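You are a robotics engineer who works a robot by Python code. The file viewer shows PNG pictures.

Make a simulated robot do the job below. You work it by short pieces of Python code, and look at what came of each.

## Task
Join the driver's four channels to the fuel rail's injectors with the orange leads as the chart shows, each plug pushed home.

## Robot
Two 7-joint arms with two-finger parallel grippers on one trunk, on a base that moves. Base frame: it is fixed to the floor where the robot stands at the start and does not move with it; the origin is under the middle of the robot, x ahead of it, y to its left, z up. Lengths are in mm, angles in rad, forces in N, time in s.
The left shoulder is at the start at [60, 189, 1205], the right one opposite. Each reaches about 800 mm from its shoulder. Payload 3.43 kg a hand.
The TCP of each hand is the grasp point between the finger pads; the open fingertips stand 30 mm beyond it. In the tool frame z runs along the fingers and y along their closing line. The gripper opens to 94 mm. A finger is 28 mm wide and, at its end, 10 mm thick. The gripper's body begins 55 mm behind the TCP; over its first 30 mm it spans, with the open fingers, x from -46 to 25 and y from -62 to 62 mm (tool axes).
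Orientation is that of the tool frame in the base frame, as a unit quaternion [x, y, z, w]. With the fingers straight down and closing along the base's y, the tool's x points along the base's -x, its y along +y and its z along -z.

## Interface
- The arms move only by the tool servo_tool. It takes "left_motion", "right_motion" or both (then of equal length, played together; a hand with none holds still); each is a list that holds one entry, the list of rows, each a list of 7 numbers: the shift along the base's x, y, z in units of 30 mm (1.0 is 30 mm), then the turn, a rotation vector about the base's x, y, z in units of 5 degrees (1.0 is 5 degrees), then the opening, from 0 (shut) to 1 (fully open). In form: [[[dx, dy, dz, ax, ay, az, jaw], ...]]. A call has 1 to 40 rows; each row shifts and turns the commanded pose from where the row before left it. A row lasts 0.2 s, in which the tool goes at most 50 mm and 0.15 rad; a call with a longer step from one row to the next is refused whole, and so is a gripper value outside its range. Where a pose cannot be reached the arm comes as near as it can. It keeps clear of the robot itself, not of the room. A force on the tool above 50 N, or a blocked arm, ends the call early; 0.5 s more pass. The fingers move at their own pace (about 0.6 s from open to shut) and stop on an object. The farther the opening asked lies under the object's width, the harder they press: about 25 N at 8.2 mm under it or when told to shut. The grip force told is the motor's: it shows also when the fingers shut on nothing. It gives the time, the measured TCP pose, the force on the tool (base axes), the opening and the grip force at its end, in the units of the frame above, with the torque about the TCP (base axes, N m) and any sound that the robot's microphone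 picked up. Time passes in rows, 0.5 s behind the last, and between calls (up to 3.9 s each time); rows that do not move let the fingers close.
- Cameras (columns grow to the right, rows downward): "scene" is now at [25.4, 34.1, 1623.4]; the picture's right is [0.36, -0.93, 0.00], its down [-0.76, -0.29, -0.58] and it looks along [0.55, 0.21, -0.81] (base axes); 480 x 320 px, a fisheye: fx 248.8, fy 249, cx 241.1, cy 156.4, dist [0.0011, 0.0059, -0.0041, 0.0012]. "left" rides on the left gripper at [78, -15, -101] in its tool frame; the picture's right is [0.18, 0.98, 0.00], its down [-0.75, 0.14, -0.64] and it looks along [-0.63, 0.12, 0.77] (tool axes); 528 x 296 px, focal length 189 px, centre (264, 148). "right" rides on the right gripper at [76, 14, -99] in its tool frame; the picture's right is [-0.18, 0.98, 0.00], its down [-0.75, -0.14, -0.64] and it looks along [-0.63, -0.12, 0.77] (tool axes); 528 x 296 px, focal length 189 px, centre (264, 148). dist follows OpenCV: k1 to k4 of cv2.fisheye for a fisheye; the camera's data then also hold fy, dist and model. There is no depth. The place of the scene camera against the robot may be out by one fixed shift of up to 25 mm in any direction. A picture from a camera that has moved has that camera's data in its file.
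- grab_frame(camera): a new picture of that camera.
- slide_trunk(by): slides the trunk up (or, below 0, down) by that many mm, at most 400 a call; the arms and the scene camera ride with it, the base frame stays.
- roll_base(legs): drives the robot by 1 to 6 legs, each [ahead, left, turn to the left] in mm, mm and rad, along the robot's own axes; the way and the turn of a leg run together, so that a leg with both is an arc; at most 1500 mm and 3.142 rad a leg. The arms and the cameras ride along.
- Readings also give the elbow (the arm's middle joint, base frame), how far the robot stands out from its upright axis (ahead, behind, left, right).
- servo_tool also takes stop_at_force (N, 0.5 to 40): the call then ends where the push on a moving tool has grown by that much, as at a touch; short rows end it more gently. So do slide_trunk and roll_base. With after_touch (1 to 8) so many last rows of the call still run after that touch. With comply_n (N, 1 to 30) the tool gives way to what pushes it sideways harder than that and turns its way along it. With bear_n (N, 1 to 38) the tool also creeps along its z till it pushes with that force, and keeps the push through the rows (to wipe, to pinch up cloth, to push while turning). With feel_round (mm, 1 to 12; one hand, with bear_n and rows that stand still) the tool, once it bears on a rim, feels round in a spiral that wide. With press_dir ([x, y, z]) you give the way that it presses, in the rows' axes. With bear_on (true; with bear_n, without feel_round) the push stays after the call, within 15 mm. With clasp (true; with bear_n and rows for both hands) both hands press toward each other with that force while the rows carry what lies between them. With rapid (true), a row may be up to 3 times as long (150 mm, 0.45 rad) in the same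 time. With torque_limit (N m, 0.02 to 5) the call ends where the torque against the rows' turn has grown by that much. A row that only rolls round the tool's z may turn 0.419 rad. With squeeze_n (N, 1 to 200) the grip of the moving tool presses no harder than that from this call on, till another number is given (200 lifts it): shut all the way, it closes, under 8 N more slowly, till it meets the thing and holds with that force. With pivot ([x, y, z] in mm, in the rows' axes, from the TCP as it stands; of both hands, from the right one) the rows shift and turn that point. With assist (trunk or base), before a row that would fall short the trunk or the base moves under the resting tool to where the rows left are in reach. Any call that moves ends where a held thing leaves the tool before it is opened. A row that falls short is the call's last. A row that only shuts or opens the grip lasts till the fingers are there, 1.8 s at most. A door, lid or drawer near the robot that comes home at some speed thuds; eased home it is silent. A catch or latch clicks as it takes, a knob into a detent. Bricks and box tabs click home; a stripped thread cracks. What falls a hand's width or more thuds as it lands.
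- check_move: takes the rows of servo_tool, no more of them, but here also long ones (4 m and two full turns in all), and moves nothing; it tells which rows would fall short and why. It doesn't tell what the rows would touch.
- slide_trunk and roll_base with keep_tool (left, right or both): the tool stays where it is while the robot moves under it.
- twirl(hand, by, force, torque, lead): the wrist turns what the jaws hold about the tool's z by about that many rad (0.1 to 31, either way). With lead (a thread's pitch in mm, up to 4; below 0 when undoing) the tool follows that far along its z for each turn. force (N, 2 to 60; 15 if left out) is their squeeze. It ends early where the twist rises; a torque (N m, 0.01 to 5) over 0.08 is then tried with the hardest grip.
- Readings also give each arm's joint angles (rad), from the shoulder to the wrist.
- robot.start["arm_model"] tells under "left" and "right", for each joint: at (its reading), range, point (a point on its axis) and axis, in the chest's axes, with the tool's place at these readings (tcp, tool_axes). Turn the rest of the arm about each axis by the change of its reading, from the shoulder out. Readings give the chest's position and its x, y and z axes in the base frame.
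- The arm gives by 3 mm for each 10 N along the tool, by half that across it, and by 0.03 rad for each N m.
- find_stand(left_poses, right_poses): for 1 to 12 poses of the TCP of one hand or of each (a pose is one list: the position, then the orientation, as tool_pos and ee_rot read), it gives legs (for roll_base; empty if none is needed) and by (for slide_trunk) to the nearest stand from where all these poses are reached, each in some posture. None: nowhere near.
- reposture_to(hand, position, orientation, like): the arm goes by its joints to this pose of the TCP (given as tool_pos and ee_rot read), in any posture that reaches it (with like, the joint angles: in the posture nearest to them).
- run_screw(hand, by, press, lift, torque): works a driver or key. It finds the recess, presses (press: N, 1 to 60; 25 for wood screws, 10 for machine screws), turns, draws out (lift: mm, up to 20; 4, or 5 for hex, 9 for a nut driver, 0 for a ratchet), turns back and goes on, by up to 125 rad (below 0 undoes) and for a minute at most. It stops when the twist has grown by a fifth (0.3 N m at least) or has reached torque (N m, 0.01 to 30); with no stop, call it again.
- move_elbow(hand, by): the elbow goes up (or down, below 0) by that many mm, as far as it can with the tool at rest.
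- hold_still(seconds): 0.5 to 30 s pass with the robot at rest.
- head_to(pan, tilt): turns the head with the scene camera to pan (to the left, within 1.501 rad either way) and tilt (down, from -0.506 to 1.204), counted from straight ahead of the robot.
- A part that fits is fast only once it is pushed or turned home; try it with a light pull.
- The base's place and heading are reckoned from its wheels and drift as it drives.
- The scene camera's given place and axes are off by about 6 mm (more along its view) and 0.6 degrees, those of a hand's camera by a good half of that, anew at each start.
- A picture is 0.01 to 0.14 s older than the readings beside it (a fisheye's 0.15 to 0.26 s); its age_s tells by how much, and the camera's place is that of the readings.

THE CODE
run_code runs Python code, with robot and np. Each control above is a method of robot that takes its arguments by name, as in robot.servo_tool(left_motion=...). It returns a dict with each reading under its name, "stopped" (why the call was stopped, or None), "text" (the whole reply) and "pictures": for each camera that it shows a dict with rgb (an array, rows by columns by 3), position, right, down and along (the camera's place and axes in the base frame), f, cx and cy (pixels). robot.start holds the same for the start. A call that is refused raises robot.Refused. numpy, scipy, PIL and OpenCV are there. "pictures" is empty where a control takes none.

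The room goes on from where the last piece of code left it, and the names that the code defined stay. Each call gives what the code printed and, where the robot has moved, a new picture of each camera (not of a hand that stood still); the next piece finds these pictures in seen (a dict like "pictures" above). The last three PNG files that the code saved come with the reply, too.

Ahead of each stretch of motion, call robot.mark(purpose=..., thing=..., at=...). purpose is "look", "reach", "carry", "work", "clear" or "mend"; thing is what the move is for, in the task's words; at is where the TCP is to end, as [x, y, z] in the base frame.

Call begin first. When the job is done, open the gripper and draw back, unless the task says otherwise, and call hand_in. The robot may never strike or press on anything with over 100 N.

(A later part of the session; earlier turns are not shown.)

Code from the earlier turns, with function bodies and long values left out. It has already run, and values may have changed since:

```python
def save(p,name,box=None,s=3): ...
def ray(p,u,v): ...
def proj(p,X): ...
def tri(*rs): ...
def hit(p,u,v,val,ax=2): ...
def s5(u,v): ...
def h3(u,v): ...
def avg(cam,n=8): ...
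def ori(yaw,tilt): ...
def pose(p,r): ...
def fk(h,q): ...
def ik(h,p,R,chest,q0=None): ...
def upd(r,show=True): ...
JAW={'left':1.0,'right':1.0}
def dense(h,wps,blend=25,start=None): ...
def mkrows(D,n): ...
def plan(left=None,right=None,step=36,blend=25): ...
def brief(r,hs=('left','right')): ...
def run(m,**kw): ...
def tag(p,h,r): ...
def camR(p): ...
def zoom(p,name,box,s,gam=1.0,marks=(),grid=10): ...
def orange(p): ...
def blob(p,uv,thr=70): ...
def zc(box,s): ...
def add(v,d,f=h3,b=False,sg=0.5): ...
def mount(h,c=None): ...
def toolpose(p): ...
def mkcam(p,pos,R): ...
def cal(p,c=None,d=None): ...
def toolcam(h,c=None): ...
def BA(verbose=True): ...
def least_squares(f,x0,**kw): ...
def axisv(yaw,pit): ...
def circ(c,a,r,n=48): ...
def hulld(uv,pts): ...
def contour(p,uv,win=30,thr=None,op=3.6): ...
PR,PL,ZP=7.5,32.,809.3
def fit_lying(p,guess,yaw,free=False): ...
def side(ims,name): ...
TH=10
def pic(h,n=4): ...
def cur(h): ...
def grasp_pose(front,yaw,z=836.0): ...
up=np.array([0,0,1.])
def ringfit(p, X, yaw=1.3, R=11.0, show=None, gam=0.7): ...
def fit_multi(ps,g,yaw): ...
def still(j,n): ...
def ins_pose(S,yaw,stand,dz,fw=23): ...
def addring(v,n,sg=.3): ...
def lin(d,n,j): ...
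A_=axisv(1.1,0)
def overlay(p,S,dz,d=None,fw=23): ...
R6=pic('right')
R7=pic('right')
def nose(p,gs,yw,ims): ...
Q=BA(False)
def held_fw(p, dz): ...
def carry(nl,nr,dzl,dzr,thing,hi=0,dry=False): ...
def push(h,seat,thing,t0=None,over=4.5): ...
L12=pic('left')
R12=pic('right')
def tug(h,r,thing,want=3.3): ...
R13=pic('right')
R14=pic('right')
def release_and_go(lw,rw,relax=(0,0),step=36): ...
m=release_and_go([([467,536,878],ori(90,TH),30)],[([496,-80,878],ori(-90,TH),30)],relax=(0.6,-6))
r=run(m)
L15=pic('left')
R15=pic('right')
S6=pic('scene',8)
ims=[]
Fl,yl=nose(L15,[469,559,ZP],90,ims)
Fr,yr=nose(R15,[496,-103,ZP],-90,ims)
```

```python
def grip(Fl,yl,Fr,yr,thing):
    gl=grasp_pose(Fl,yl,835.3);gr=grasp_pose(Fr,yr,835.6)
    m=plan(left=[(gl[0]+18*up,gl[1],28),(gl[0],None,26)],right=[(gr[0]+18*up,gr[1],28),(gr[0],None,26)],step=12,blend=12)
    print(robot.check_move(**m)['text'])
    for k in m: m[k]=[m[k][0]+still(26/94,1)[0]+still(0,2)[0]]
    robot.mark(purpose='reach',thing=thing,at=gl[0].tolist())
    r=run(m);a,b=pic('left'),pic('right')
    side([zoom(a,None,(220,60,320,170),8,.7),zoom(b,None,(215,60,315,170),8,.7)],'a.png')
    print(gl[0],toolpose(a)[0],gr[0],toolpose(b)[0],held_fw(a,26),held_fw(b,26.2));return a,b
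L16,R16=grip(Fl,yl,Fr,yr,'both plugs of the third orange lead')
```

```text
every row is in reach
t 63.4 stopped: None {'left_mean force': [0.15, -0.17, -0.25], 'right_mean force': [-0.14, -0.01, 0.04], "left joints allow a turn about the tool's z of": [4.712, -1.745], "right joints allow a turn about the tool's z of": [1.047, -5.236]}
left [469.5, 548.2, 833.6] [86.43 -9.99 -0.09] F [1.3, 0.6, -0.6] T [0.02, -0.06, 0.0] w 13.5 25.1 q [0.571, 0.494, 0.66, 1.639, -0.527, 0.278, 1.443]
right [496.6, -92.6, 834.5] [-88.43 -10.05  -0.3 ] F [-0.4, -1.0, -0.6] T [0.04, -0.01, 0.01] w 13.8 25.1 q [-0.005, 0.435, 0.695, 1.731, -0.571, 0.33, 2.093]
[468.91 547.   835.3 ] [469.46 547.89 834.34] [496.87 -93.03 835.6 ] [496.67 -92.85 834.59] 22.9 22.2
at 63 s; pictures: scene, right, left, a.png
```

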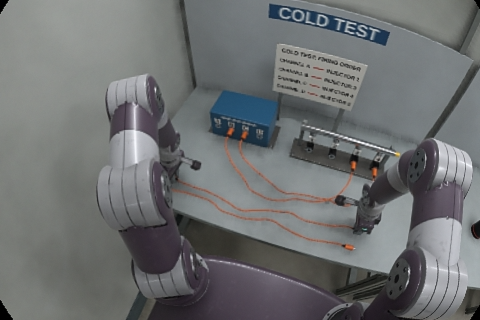

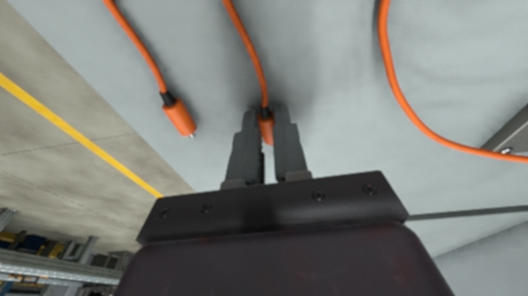

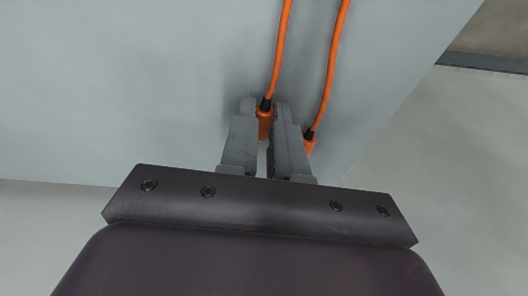

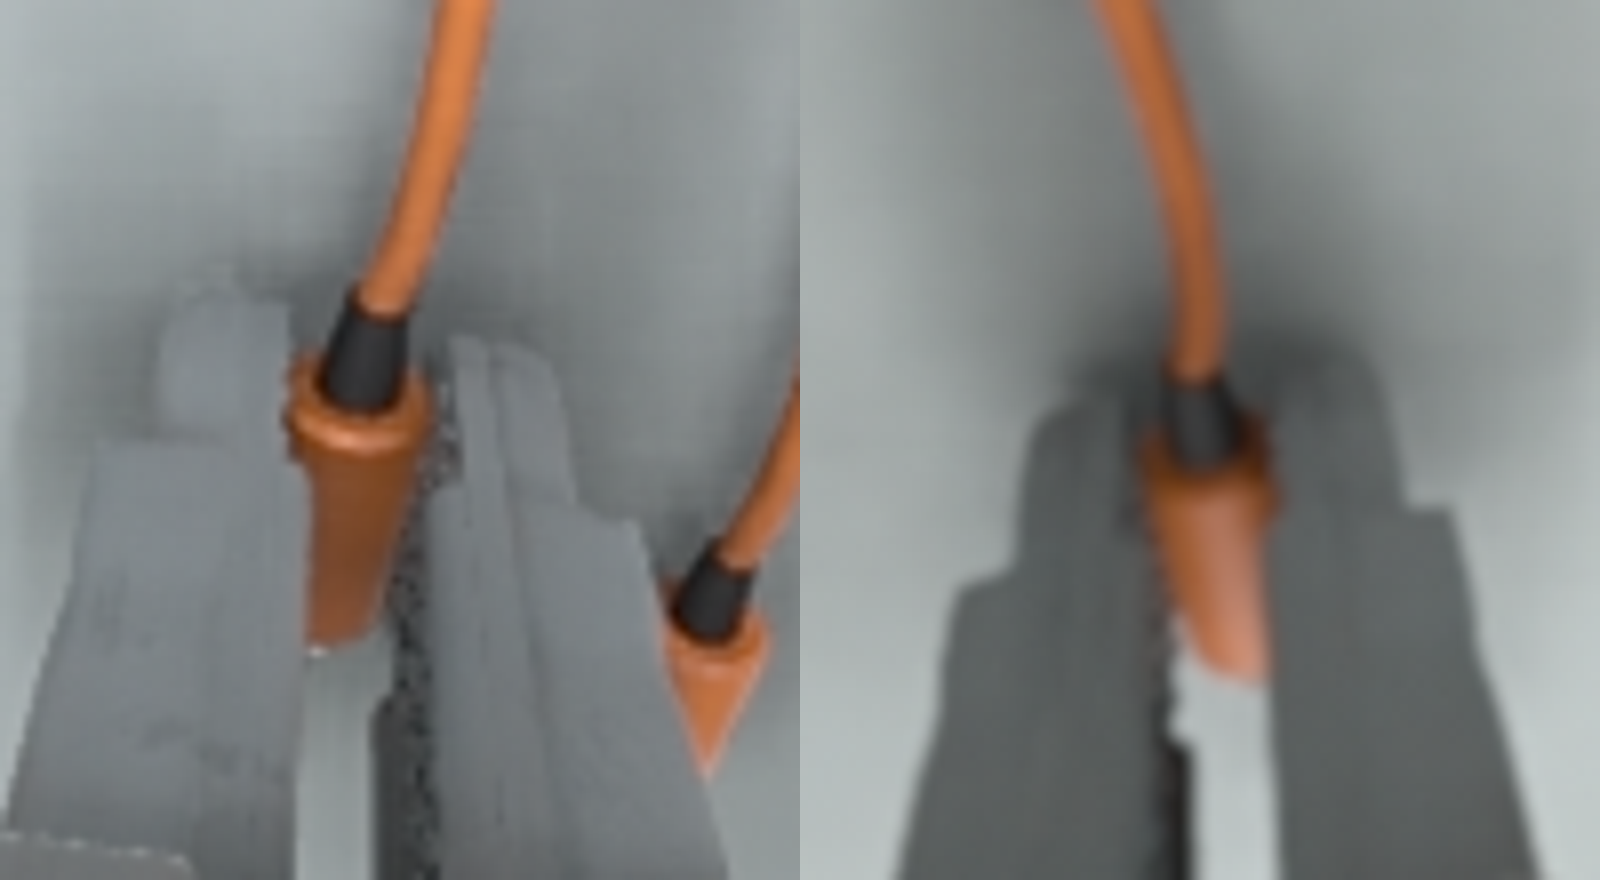

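```python
zl,zr=834.6,834.9
r=carry('A','i1',zl-808.7,zr-808.7,'orange lead to channel A and injector 1',hi=14)
L17=pic('left');R17=pic('right');cal(L17);cal(R17)
side([overlay(L17,Q['XA'],zl-808.7),overlay(R17,Q['Xi1'],zr-808.7)],'a.png')
print(held_fw(L17,26),held_fw(R17,26.2))
ims=[]
for p,ns in((L17,['D']),(R17,['i2','D'])):
    for n in ns: o=ringfit(p,Q['X'+n],show=ims);print(n,o[1]-Q['X'+n],o[2:])
S7=pic('scene',8);zoom(S7,'b.png',(140,100,440,270),5)
```

```text
every row is in reach
t 67.8 stopped: None {"left joints allow a turn about the tool's z of": [2.618, -3.316], "right joints allow a turn about the tool's z of": [2.443, -3.316]}
left [660.7, 478.3, 887.2] [ 1.5  -9.98 -0.02] F [-0.6, 0.0, 0.0] T [0.0, 0.01, 0.03] w 13.5 24.7 q [0.333, 0.827, 0.246, 1.293, 0.093, 0.609, -0.379]
right [664.6, 131.7, 884.6] [ 1.4  -9.87 -0.24] F [0.4, 0.0, -0.5] T [0.02, -0.02, 0.02] w 13.9 25.5 q [-0.389, 0.888, 0.216, 1.213, -0.105, 0.665, 0.442]
nose - socket [-21.42  -0.14   0.16]
nose - socket [-22.59   0.12  -2.27]
23.2 23.2
D [-0.    0.13  0.87] (np.float64(11.212611341645221), np.float64(0.8173007693348077))
i2 [-0.06  2.63  1.03] (np.float64(11.218119210757223), np.float64(0.5684350675850522))
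D [ 0.04 -1.88  0.58] (np.float64(11.196140292551178), np.float64(0.6895221167614324))
at 68 s; pictures: scene, right, left, a.png, b.png
```

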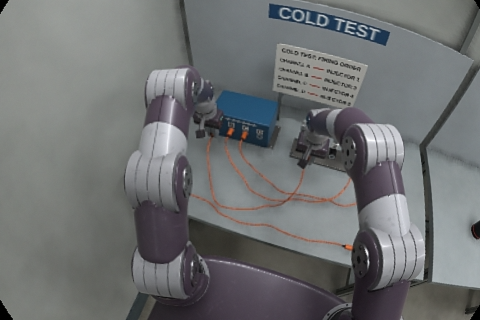

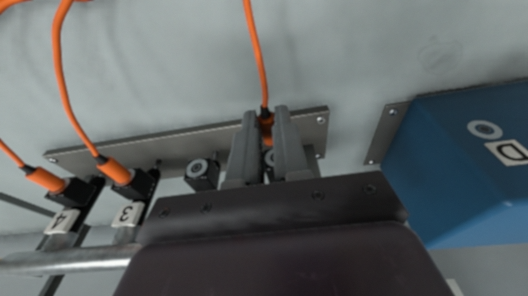

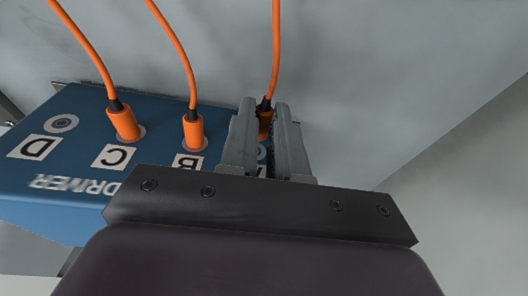

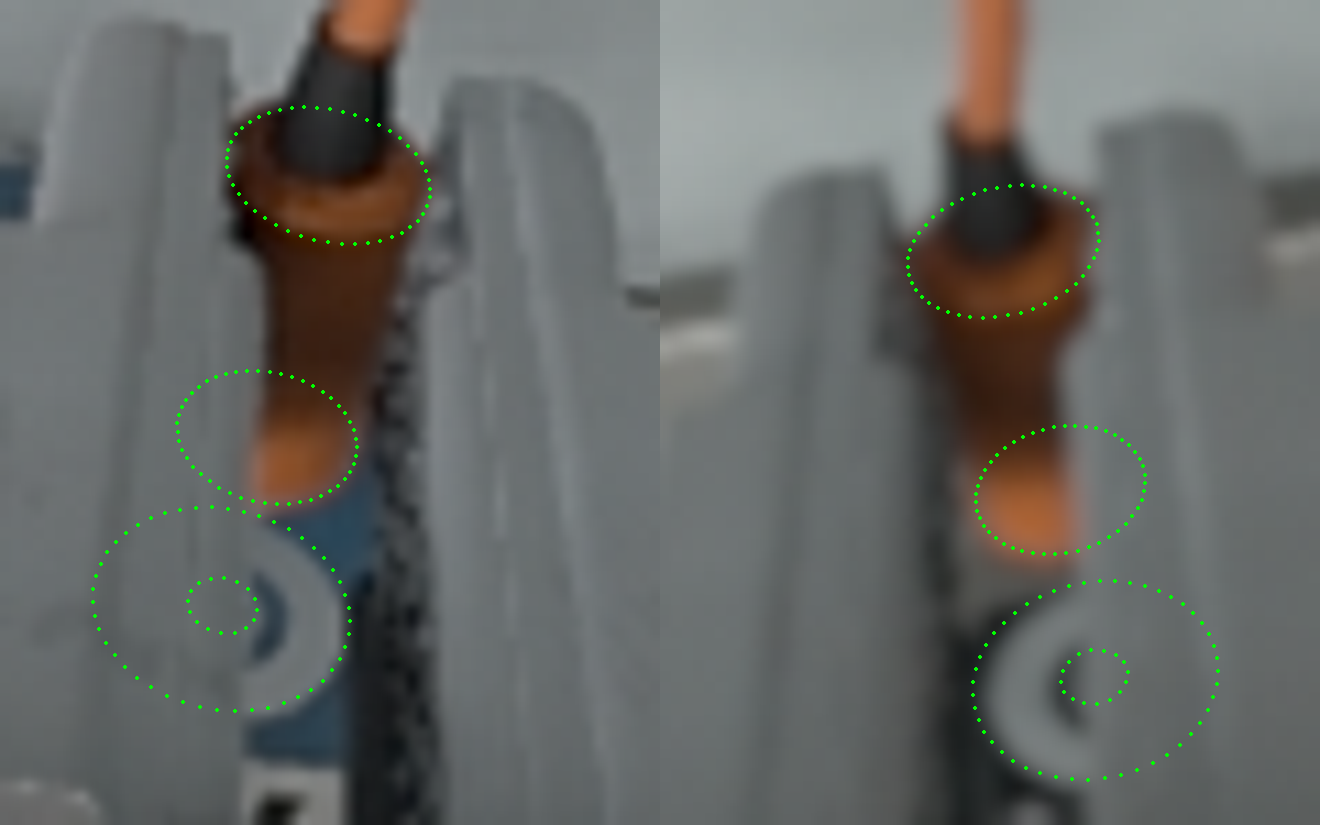

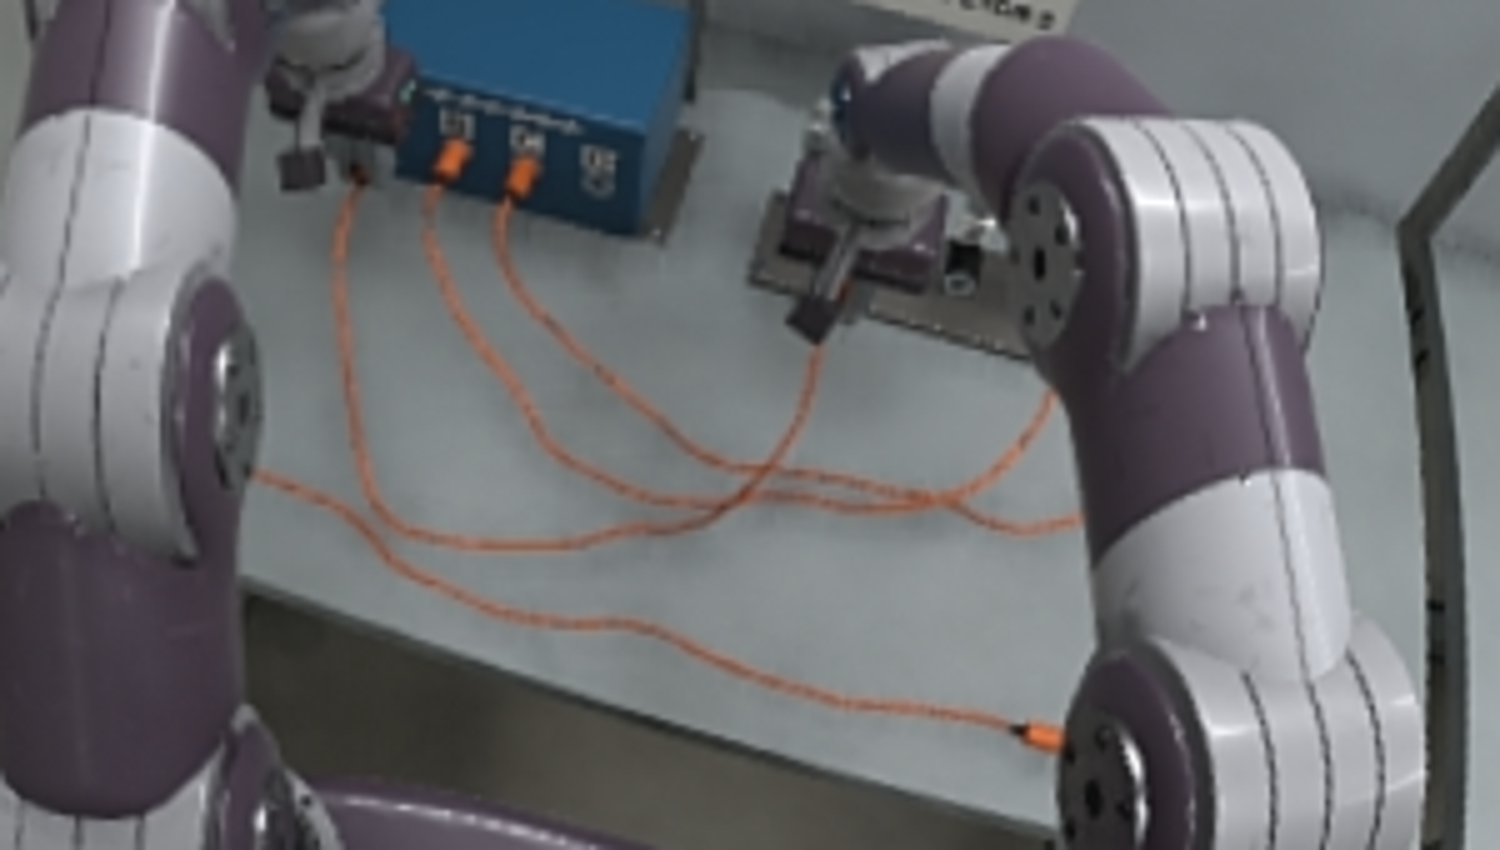

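```python
def push(h,seat,thing,over=6.8):
    t0,R=cur(h)
    rv=np.degrees((ori(1.1,TH)*R.inv()).as_rotvec())/5
    rows=[list(x) for x in lin(seat-13*A_-t0,3,0)]
    for x in rows: x[3:6]=(rv/3).tolist()
    rows+=lin((13+over)*A_,10,0)+still(0,3)[0]
    robot.mark(purpose='work',thing='plug into '+thing,at=seat.tolist())
    r=run({h+'_motion':[rows]},stop_at_force=24)
    print('off seat',cur(h)[0]-seat);return r
ok=lambda r:r.get('heard')=='snap' and not r['stopped']
seat=Q['XA']-24*A_+[0,-.3,0];seat[2]=zl+53
r=push('left',seat,'channel A')
if ok(r):
    r=tug('left',r,'channel A')
    seat=Q['Xi1']-24.3*A_+[0,1.2,0];seat[2]=zr+53
    r=push('right',seat,'injector 1')
    if ok(r): r=tug('right',r,'injector 1')
L18=pic('left');R18=pic('right')
side([zoom(p,None,(250,95,280,155),14,.6) for p in(L12,L18)]+[zoom(p,None,(252,100,282,160),14,.6) for p in(R6,R18)],'a.png')
```

```text
t 71.2 stopped: None {'left_mean force': [-16.29, 0.66, 5.8], 'right_mean force': [0.09, 0.15, -0.2], "left joints allow a turn about the tool's z of": [2.618, -3.316], 'heard': 'snap'}
left [681.7, 479.9, 887.5] [ 1.06 -8.94 -0.31] F [-16.7, 1.4, 6.1] T [0.03, 0.33, 0.04] w 13.5 25.0 q [0.316, 0.932, 0.187, 1.157, 0.073, 0.717, -0.349]
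off seat [ 0.53  1.42 -0.55]
t 72.5 stopped: None {'left_mean force': [-0.12, 0.1, 2.48], 'right_mean force': [-0.02, 0.08, -0.47], "left joints allow a turn about the tool's z of": [2.618, -3.316]}
left [681.5, 478.0, 887.8] [  1.05 -10.1   -0.21] F [2.7, 0.1, 2.6] T [0.02, -0.06, -0.01] w 13.5 24.8 q [0.321, 0.899, 0.206, 1.196, 0.087, 0.672, -0.368]
moved [ 0.2  -1.01  0.57]
t 75.9 stopped: None {'left_mean force': [4.93, -1.47, 1.8], 'right_mean force': [-13.32, 4.78, 1.96], "right joints allow a turn about the tool's z of": [2.443, -3.316], 'heard': 'snap'}
right [687.2, 133.7, 889.2] [ 0.98 -9.41  0.61] F [-13.9, 4.8, 1.9] T [0.11, 0.25, 0.09] w 13.9 24.8 q [-0.367, 0.984, 0.157, 1.084, -0.066, 0.759, 0.393]
off seat [ 1.76 -0.    1.56]
t 77.2 stopped: None {'left_mean force': [1.17, -1.67, 3.79], 'right_mean force': [-0.59, 4.98, -0.96], "right joints allow a turn about the tool's z of": [2.443, -3.316]}
right [686.8, 133.6, 888.9] [  1.1  -10.1    0.59] F [-0.5, 5.7, -1.7] T [0.17, 0.03, 0.12] w 13.9 24.8 q [-0.37, 0.963, 0.171, 1.108, -0.073, 0.728, 0.401]
moved [-0.56  0.35 -0.83]
at 77 s; pictures: scene, right, left, a.png
```

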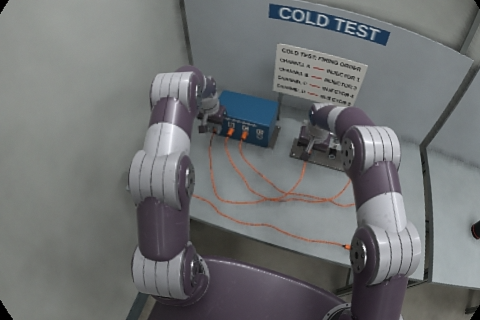

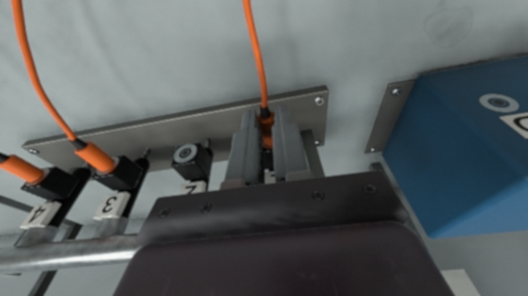

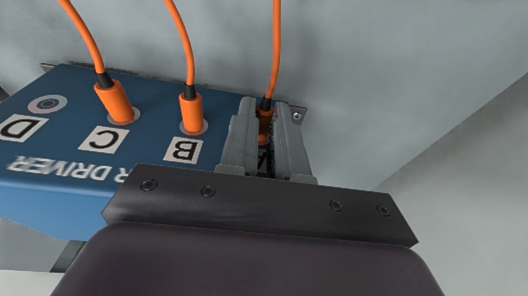

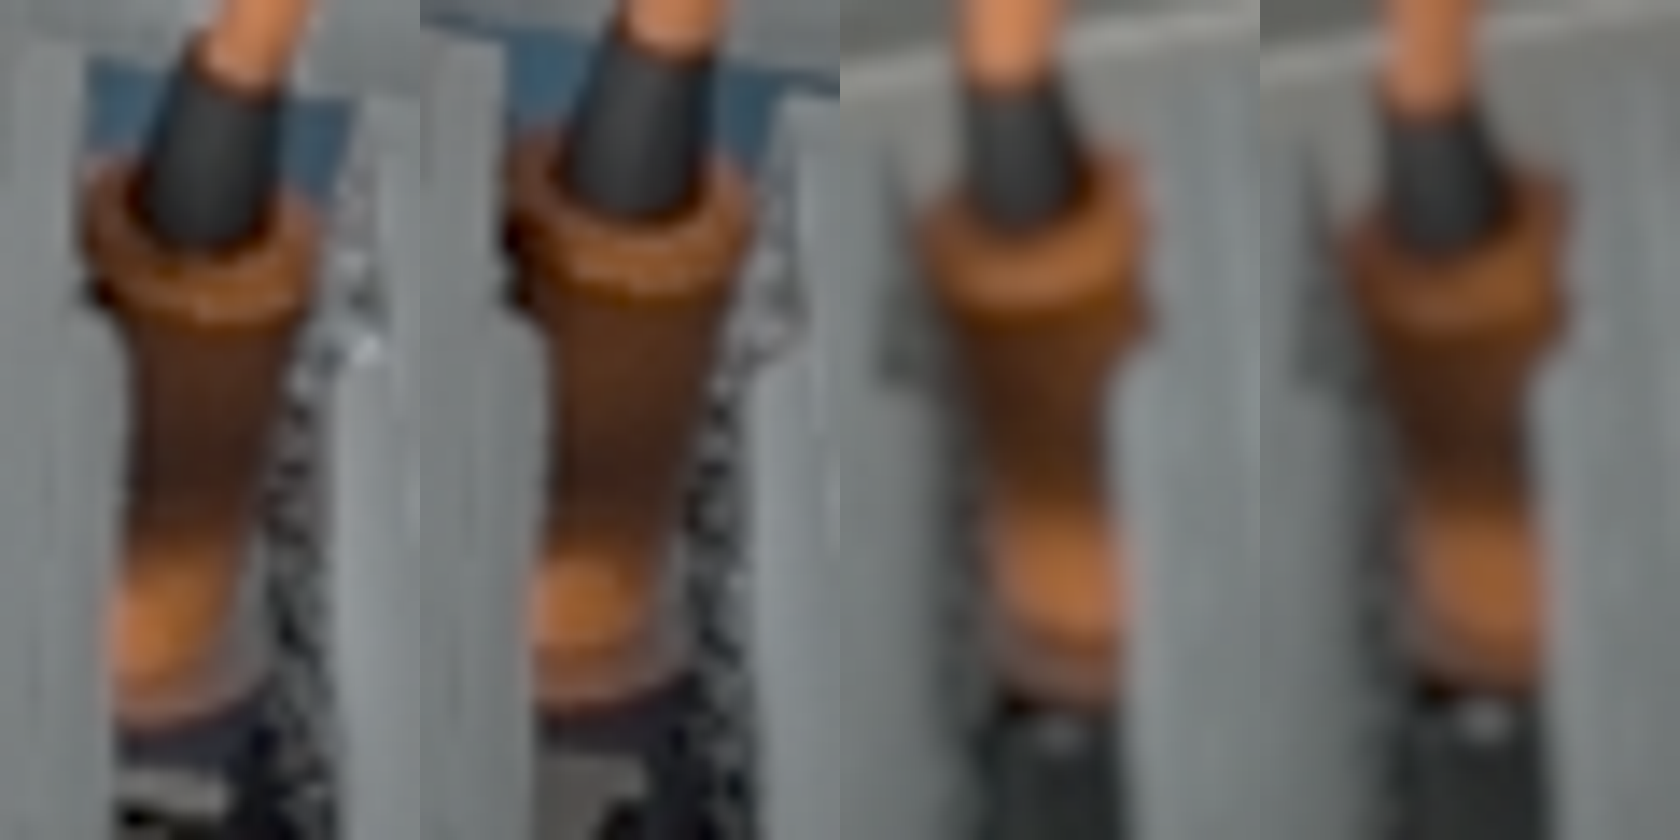

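```python
m=release_and_go([([426,558,878],ori(90,TH),30)],[([427,-55,878],ori(-90,TH),30)],relax=(0,0))
for k in m: m[k]=[m[k][0][1:]]
print(robot.check_move(**m)['text'])
robot.mark(purpose='reach',thing='both plugs of the last orange lead',at=[426,558,878])
r=run(m)
L19=pic('left');R19=pic('right');S8=pic('scene',8)
ims=[];Fl,yl=nose(L19,[427,584,ZP],90,ims);Fr,yr=nose(R19,[428,-78,ZP],-90,ims);side(ims,'a.png')
zoom(S8,'b.png',(140,100,440,270),5)
```

```text
every row is in reach
t 82.9 stopped: None {"left joints allow a turn about the tool's z of": [4.538, -1.745], "right joints allow a turn about the tool's z of": [0.873, -5.585]}
left [424.6, 558.1, 876.7] [90.07 -9.57  0.16] F [-0.9, -0.4, 0.8] T [-0.03, -0.01, 0.01] w 28.7 0.1 q [0.667, 0.319, 0.656, 1.787, -0.454, 0.304, 1.335]
right [426.4, -56.8, 879.8] [-90.28 -10.07  -0.46] F [-0.1, -0.1, 0.1] T [-0.02, -0.01, -0.03] w 28.7 0.2 q [-0.143, 0.113, 0.803, 1.965, -0.545, 0.339, 2.241]
nose [429.19 595.61 809.3 ] yaw 90.1 r 7.1
nose [430.   -90.98 809.3 ] yaw -90.1 r 7.03
at 83 s; pictures: scene, right, left, a.png, b.png
```

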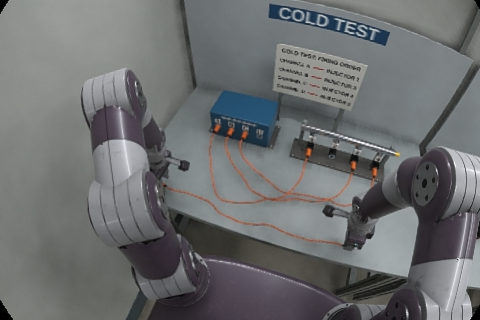

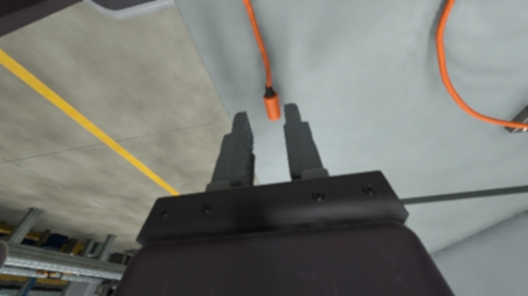

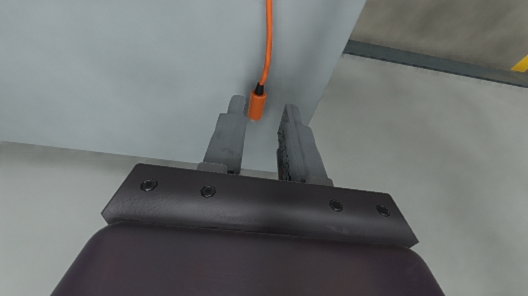

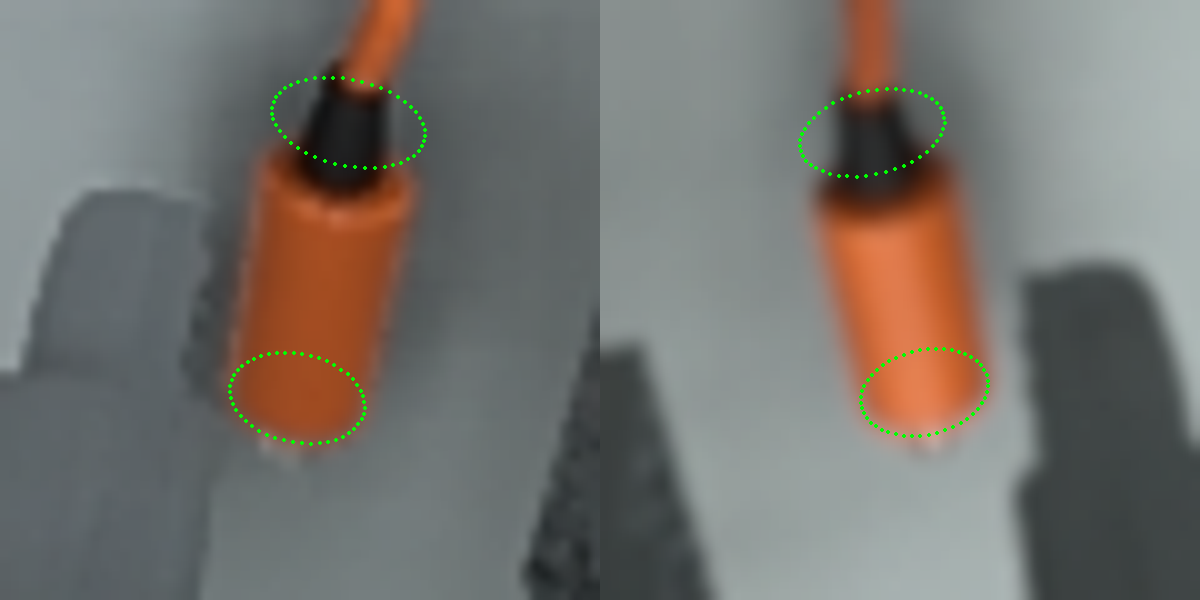

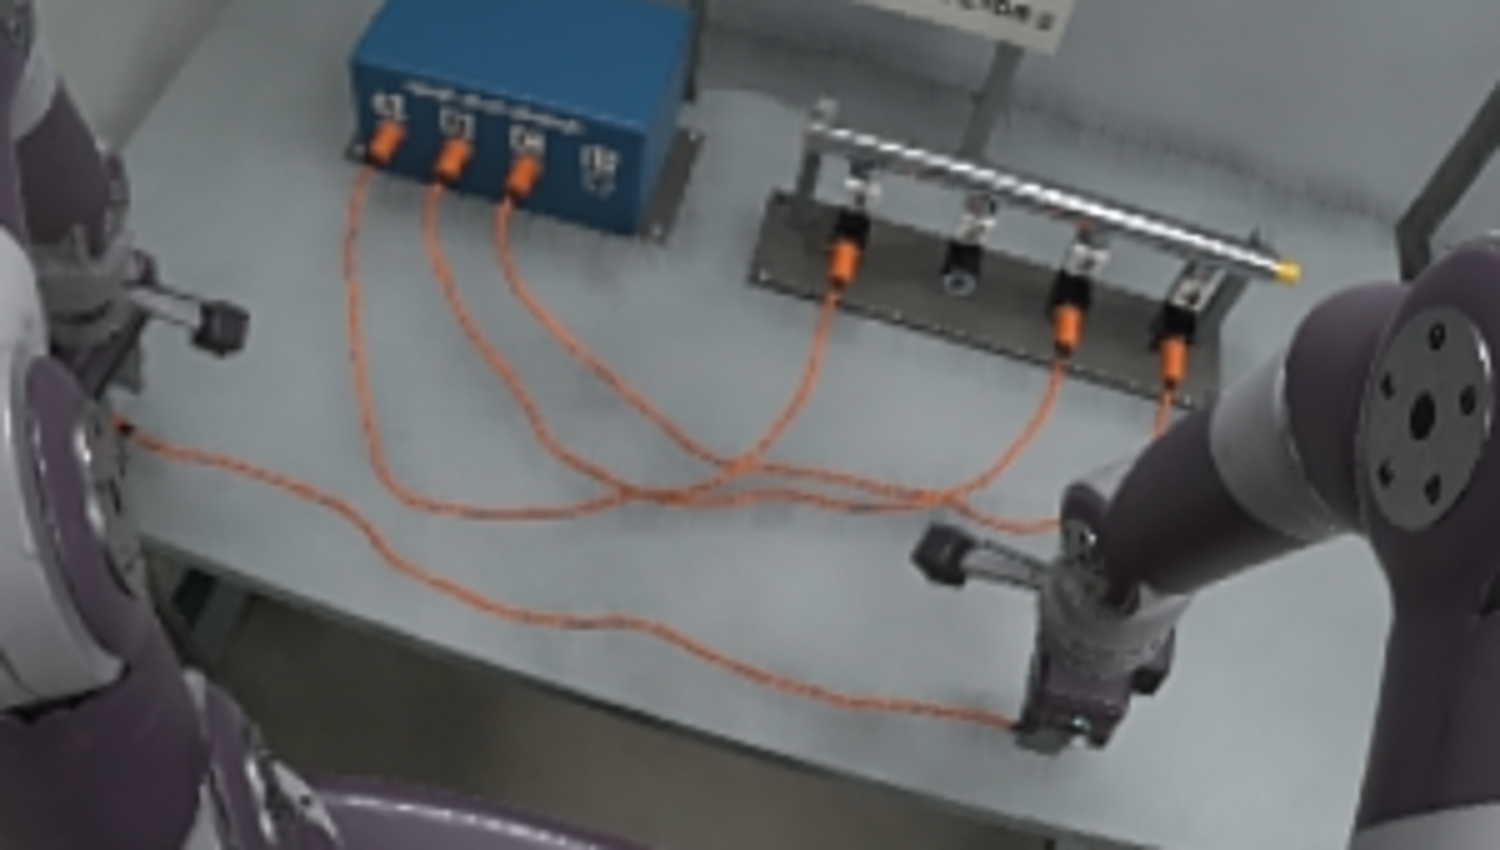

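```python
L20,R20=grip(Fl,yl,Fr,yr,'both plugs of the last orange lead')
```

```text
every row is in reach
t 85.3 stopped: None {'left_mean force': [-0.05, 0.11, -0.01], 'right_mean force': [0.13, -0.04, -0.05], "left joints allow a turn about the tool's z of": [4.887, -1.745], "right joints allow a turn about the tool's z of": [1.047, -6.283]}
left [429.0, 574.8, 835.7] [89.99 -9.9   0.16] F [0.3, 0.0, 0.3] T [0.0, 0.04, -0.04] w 13.2 25.1 q [0.689, 0.424, 0.735, 1.655, -0.562, 0.255, 1.422]
right [429.3, -67.2, 832.6] [-90.05  -9.98  -0.4 ] F [0.5, -0.7, 0.1] T [-0.03, -0.02, 0.01] w 13.5 25.5 q [-0.099, 0.171, 0.984, 1.806, -0.714, 0.267, 2.367]
[429.22 572.61 835.3 ] [429.4  574.02 835.58] [430.05 -67.98 835.6 ] [429.43 -67.26 833.26] 21.9 23.9
at 85 s; pictures: scene, right, left, a.png
```

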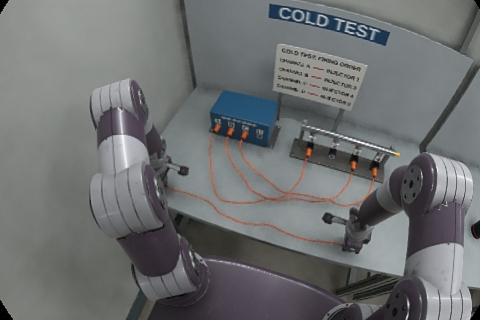

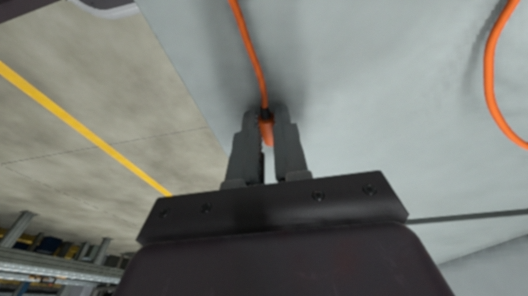

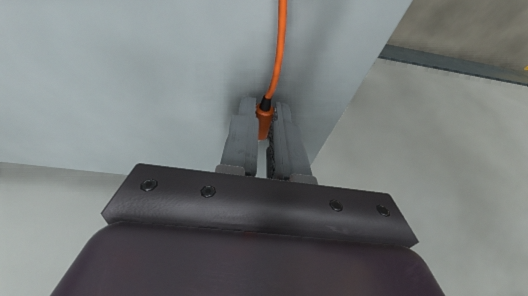

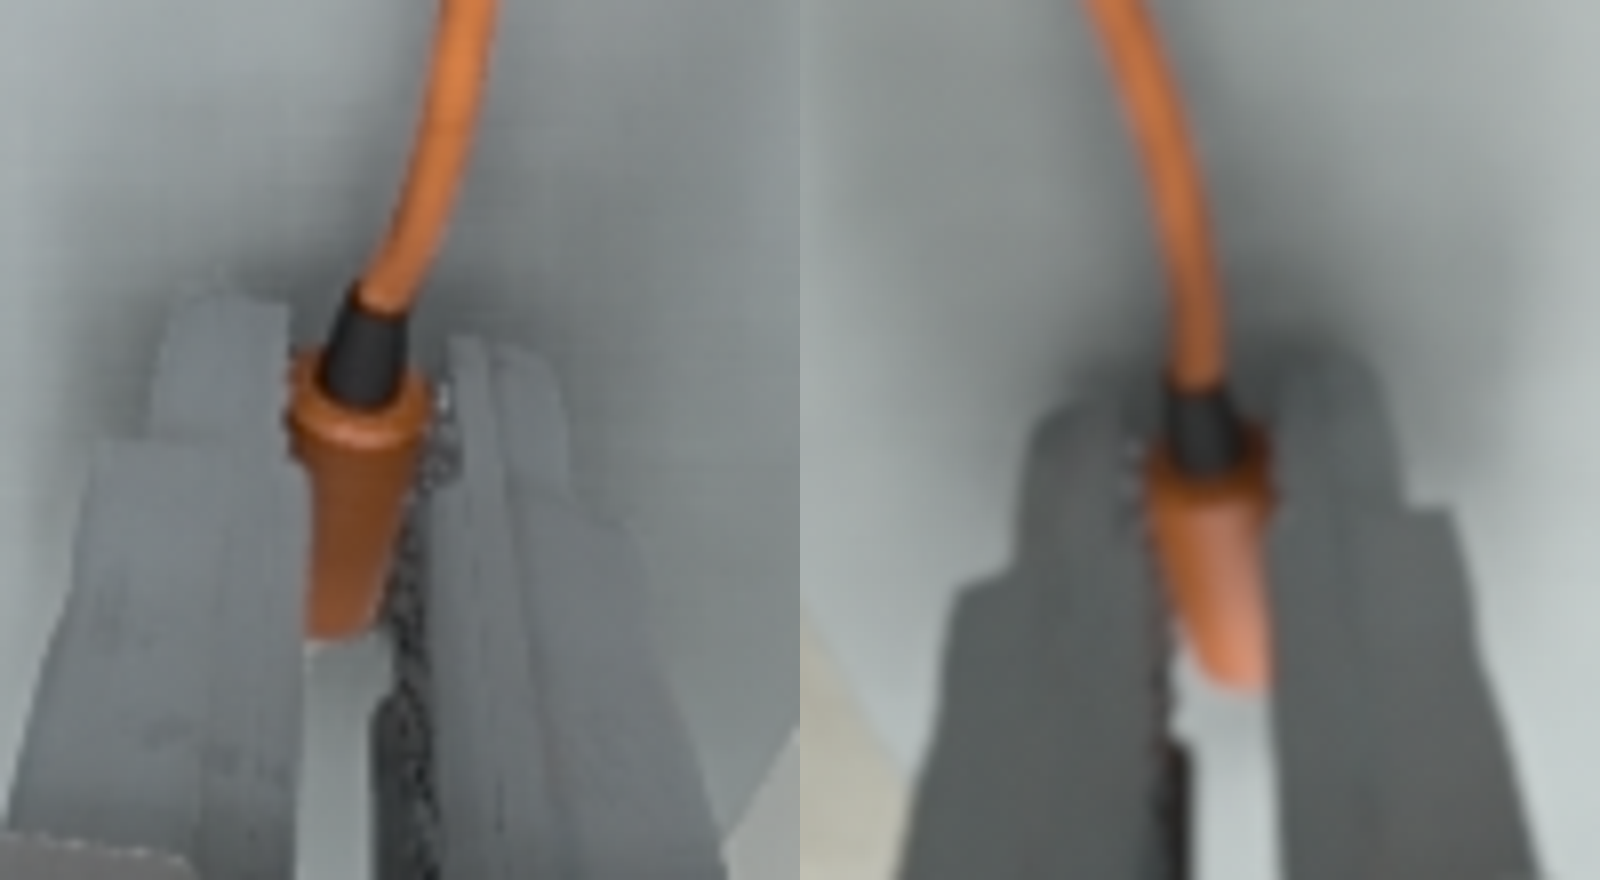

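```python
zl,zr=835.4,834.1
pl,_=cur('left');pr,_=cur('right')
tl=ins_pose(Q['XD'],1.1,22,zl-808.3);tr_=ins_pose(Q['Xi2']+[0,1,0],1.1,24,zr-808.3)
m=plan(left=[(pl+[6,-12,45],ori(85,TH),0),([565,440,950],ori(42,TH),0),(tl[0]+[-22,6,22],ori(6,TH),0),(tl[0],tl[1],0)],
       right=[(pr+[6,8,45],ori(-85,TH),0),([565,0,950],ori(-42,TH),0),(tr_[0]+[-22,0,22],ori(-4,TH),0),(tr_[0],tr_[1],0)],step=32,blend=35)
print(robot.check_move(**m)['text'])
robot.mark(purpose='carry',thing='orange lead to channel D and injector 2',at=tl[0].tolist())
r=run(m)
L21=pic('left');R21=pic('right');cal(L21);cal(R21)
side([overlay(L21,Q['XD'],zl-808.7),overlay(R21,Q['Xi2'],zr-808.7)],'a.png')
print(held_fw(L21,26),held_fw(R21,26.2))
S9=pic('scene',8);zoom(S9,'b.png',(140,100,440,270),5)
```

```text
every row is in reach
t 90.3 stopped: None {"left joints allow a turn about the tool's z of": [2.967, -2.967], "right joints allow a turn about the tool's z of": [2.618, -3.142]}
left [662.6, 315.7, 890.2] [  1.05 -10.21  -0.21] F [0.4, -0.3, -0.4] T [-0.02, -0.02, -0.01] w 13.3 25.1 q [-0.003, 0.721, 0.332, 1.379, 0.0, 0.534, 0.023]
right [664.4, 47.7, 889.0] [ 1.27 -9.87  0.01] F [0.2, -0.9, 0.2] T [0.02, 0.05, 0.0] w 13.5 25.9 q [-0.225, 0.777, 0.286, 1.328, -0.063, 0.581, 0.251]
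nose - socket [-21.85  -1.85   1.91]
nose - socket [-24.18  -1.18   2.48]
25.5 24.6
at 90 s; pictures: scene, right, left, a.png, b.png
```

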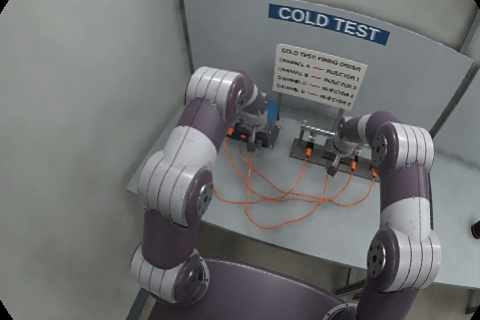

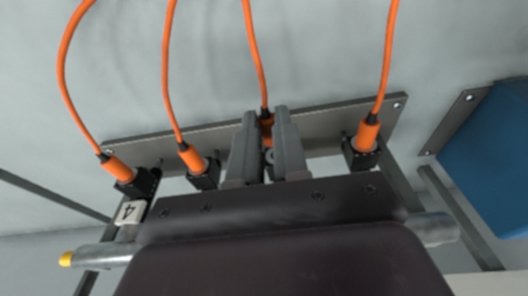

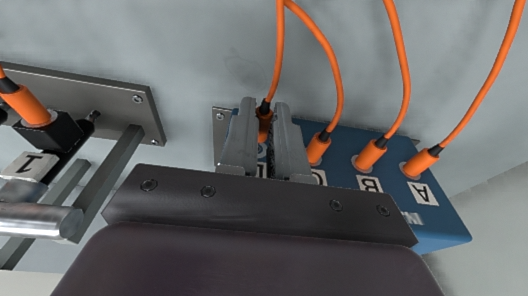

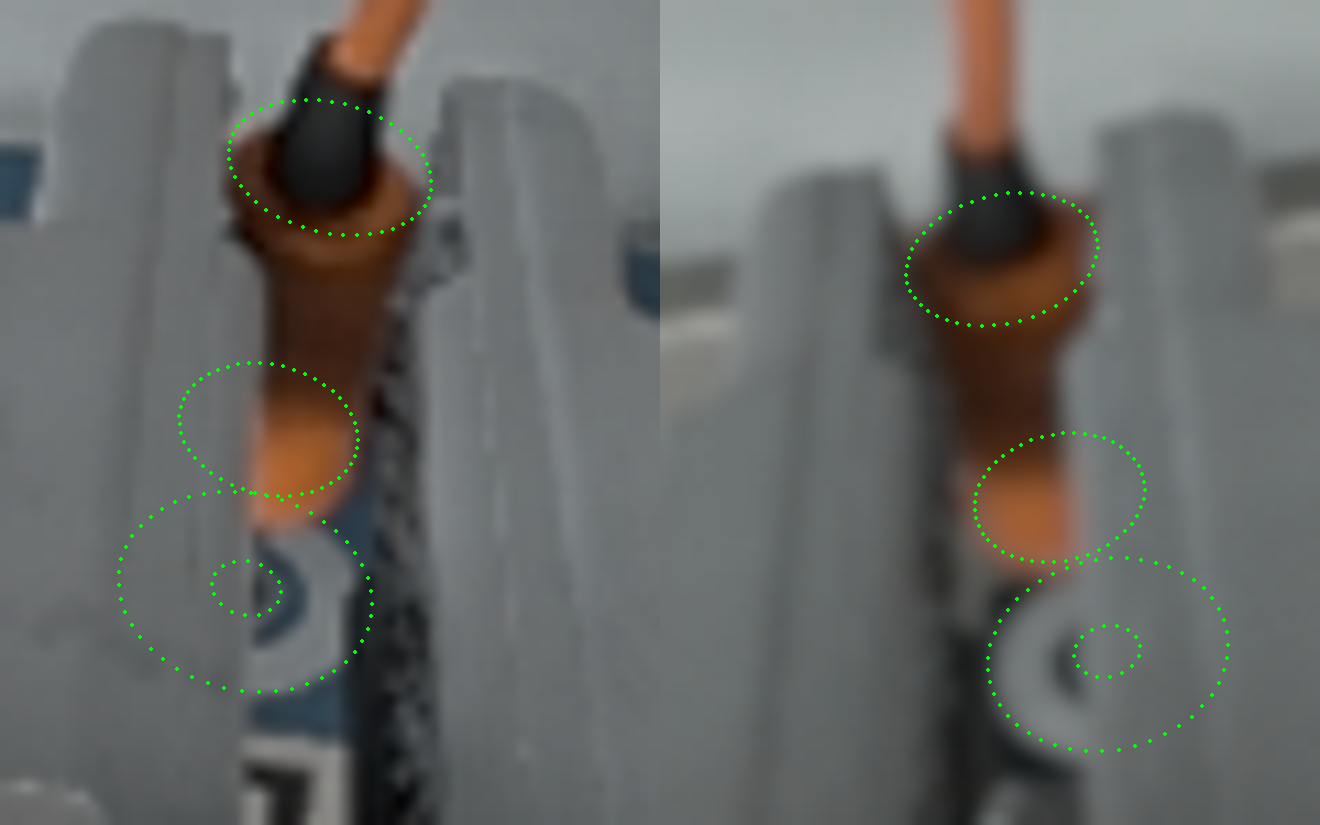

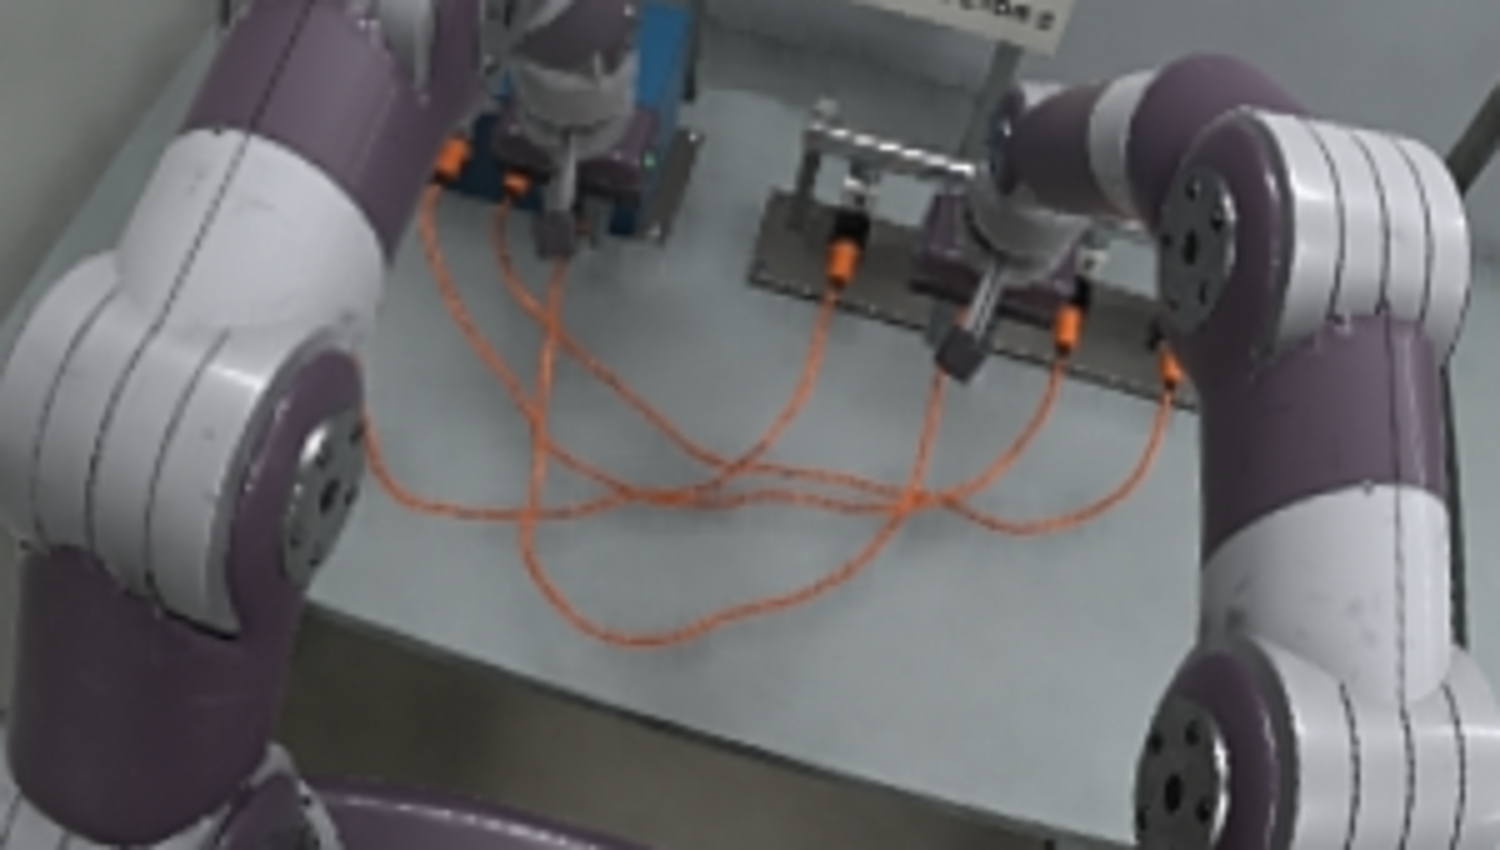

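```python
seat=Q['XD']-26.2*A_+[0,-.3,0];seat[2]=zl+53
r=push('left',seat,'channel D')
if ok(r):
    r=tug('left',r,'channel D')
    seat=Q['Xi2']-25*A_+[0,.9,0];seat[2]=zr+53.6
    r=push('right',seat,'injector 2')
    if ok(r): r=tug('right',r,'injector 2',want=4)
L22=pic('left');R22=pic('right')
side([zoom(p,None,(250,95,280,155),14,.6) for p in(L12,L22)]+[zoom(p,None,(252,100,282,160),14,.6) for p in(R6,R22)],'a.png')
```

```text
t 93.7 stopped: None {'left_mean force': [-17.72, -1.02, 5.43], 'right_mean force': [0.14, 0.3, -0.37], "left joints allow a turn about the tool's z of": [2.967, -2.967], 'heard': 'snap'}
left [681.2, 317.6, 889.5] [ 1.06 -8.94 -0.31] F [-17.3, -0.8, 5.9] T [-0.05, 0.36, -0.02] w 13.3 25.4 q [-0.002, 0.815, 0.279, 1.26, 0.002, 0.628, 0.017]
off seat [ 0.39 -0.04  1.09]
t 95.0 stopped: None {'left_mean force': [-1.85, -1.87, 1.78], 'right_mean force': [-0.06, -0.51, -0.41], "left joints allow a turn about the tool's z of": [2.967, -2.967]}
left [681.0, 317.1, 887.7] [  0.94 -10.1   -0.2 ] F [-0.8, -2.2, 0.4] T [-0.06, 0.02, -0.08] w 13.3 25.0 q [0.0, 0.785, 0.297, 1.295, 0.005, 0.586, 0.014]
moved [-1.    0.47 -1.25]
t 98.4 stopped: None {'left_mean force': [4.37, -3.49, -0.85], 'right_mean force': [-17.92, 2.46, 6.98], "right joints allow a turn about the tool's z of": [2.618, -3.142], 'heard': 'snap'}
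right [688.4, 50.0, 888.7] [ 1.12 -9.41  0.37] F [-18.2, 2.0, 8.1] T [0.07, 0.36, 0.01] w 13.5 24.4 q [-0.213, 0.892, 0.225, 1.185, -0.04, 0.681, 0.22]
off seat [1.72 0.58 0.99]
t 99.7 stopped: None {'left_mean force': [-0.98, -2.24, 2.3], 'right_mean force': [1.93, -0.49, 1.71], "right joints allow a turn about the tool's z of": [2.618, -3.142]}
right [688.9, 50.1, 886.5] [  1.14 -10.44   0.13] F [3.5, -0.7, 1.3] T [-0.06, -0.08, -0.01] w 13.5 25.3 q [-0.218, 0.86, 0.244, 1.22, -0.054, 0.635, 0.237]
moved [ 0.24 -0.01 -1.3 ]
at 100 s; pictures: scene, right, left, a.png
```

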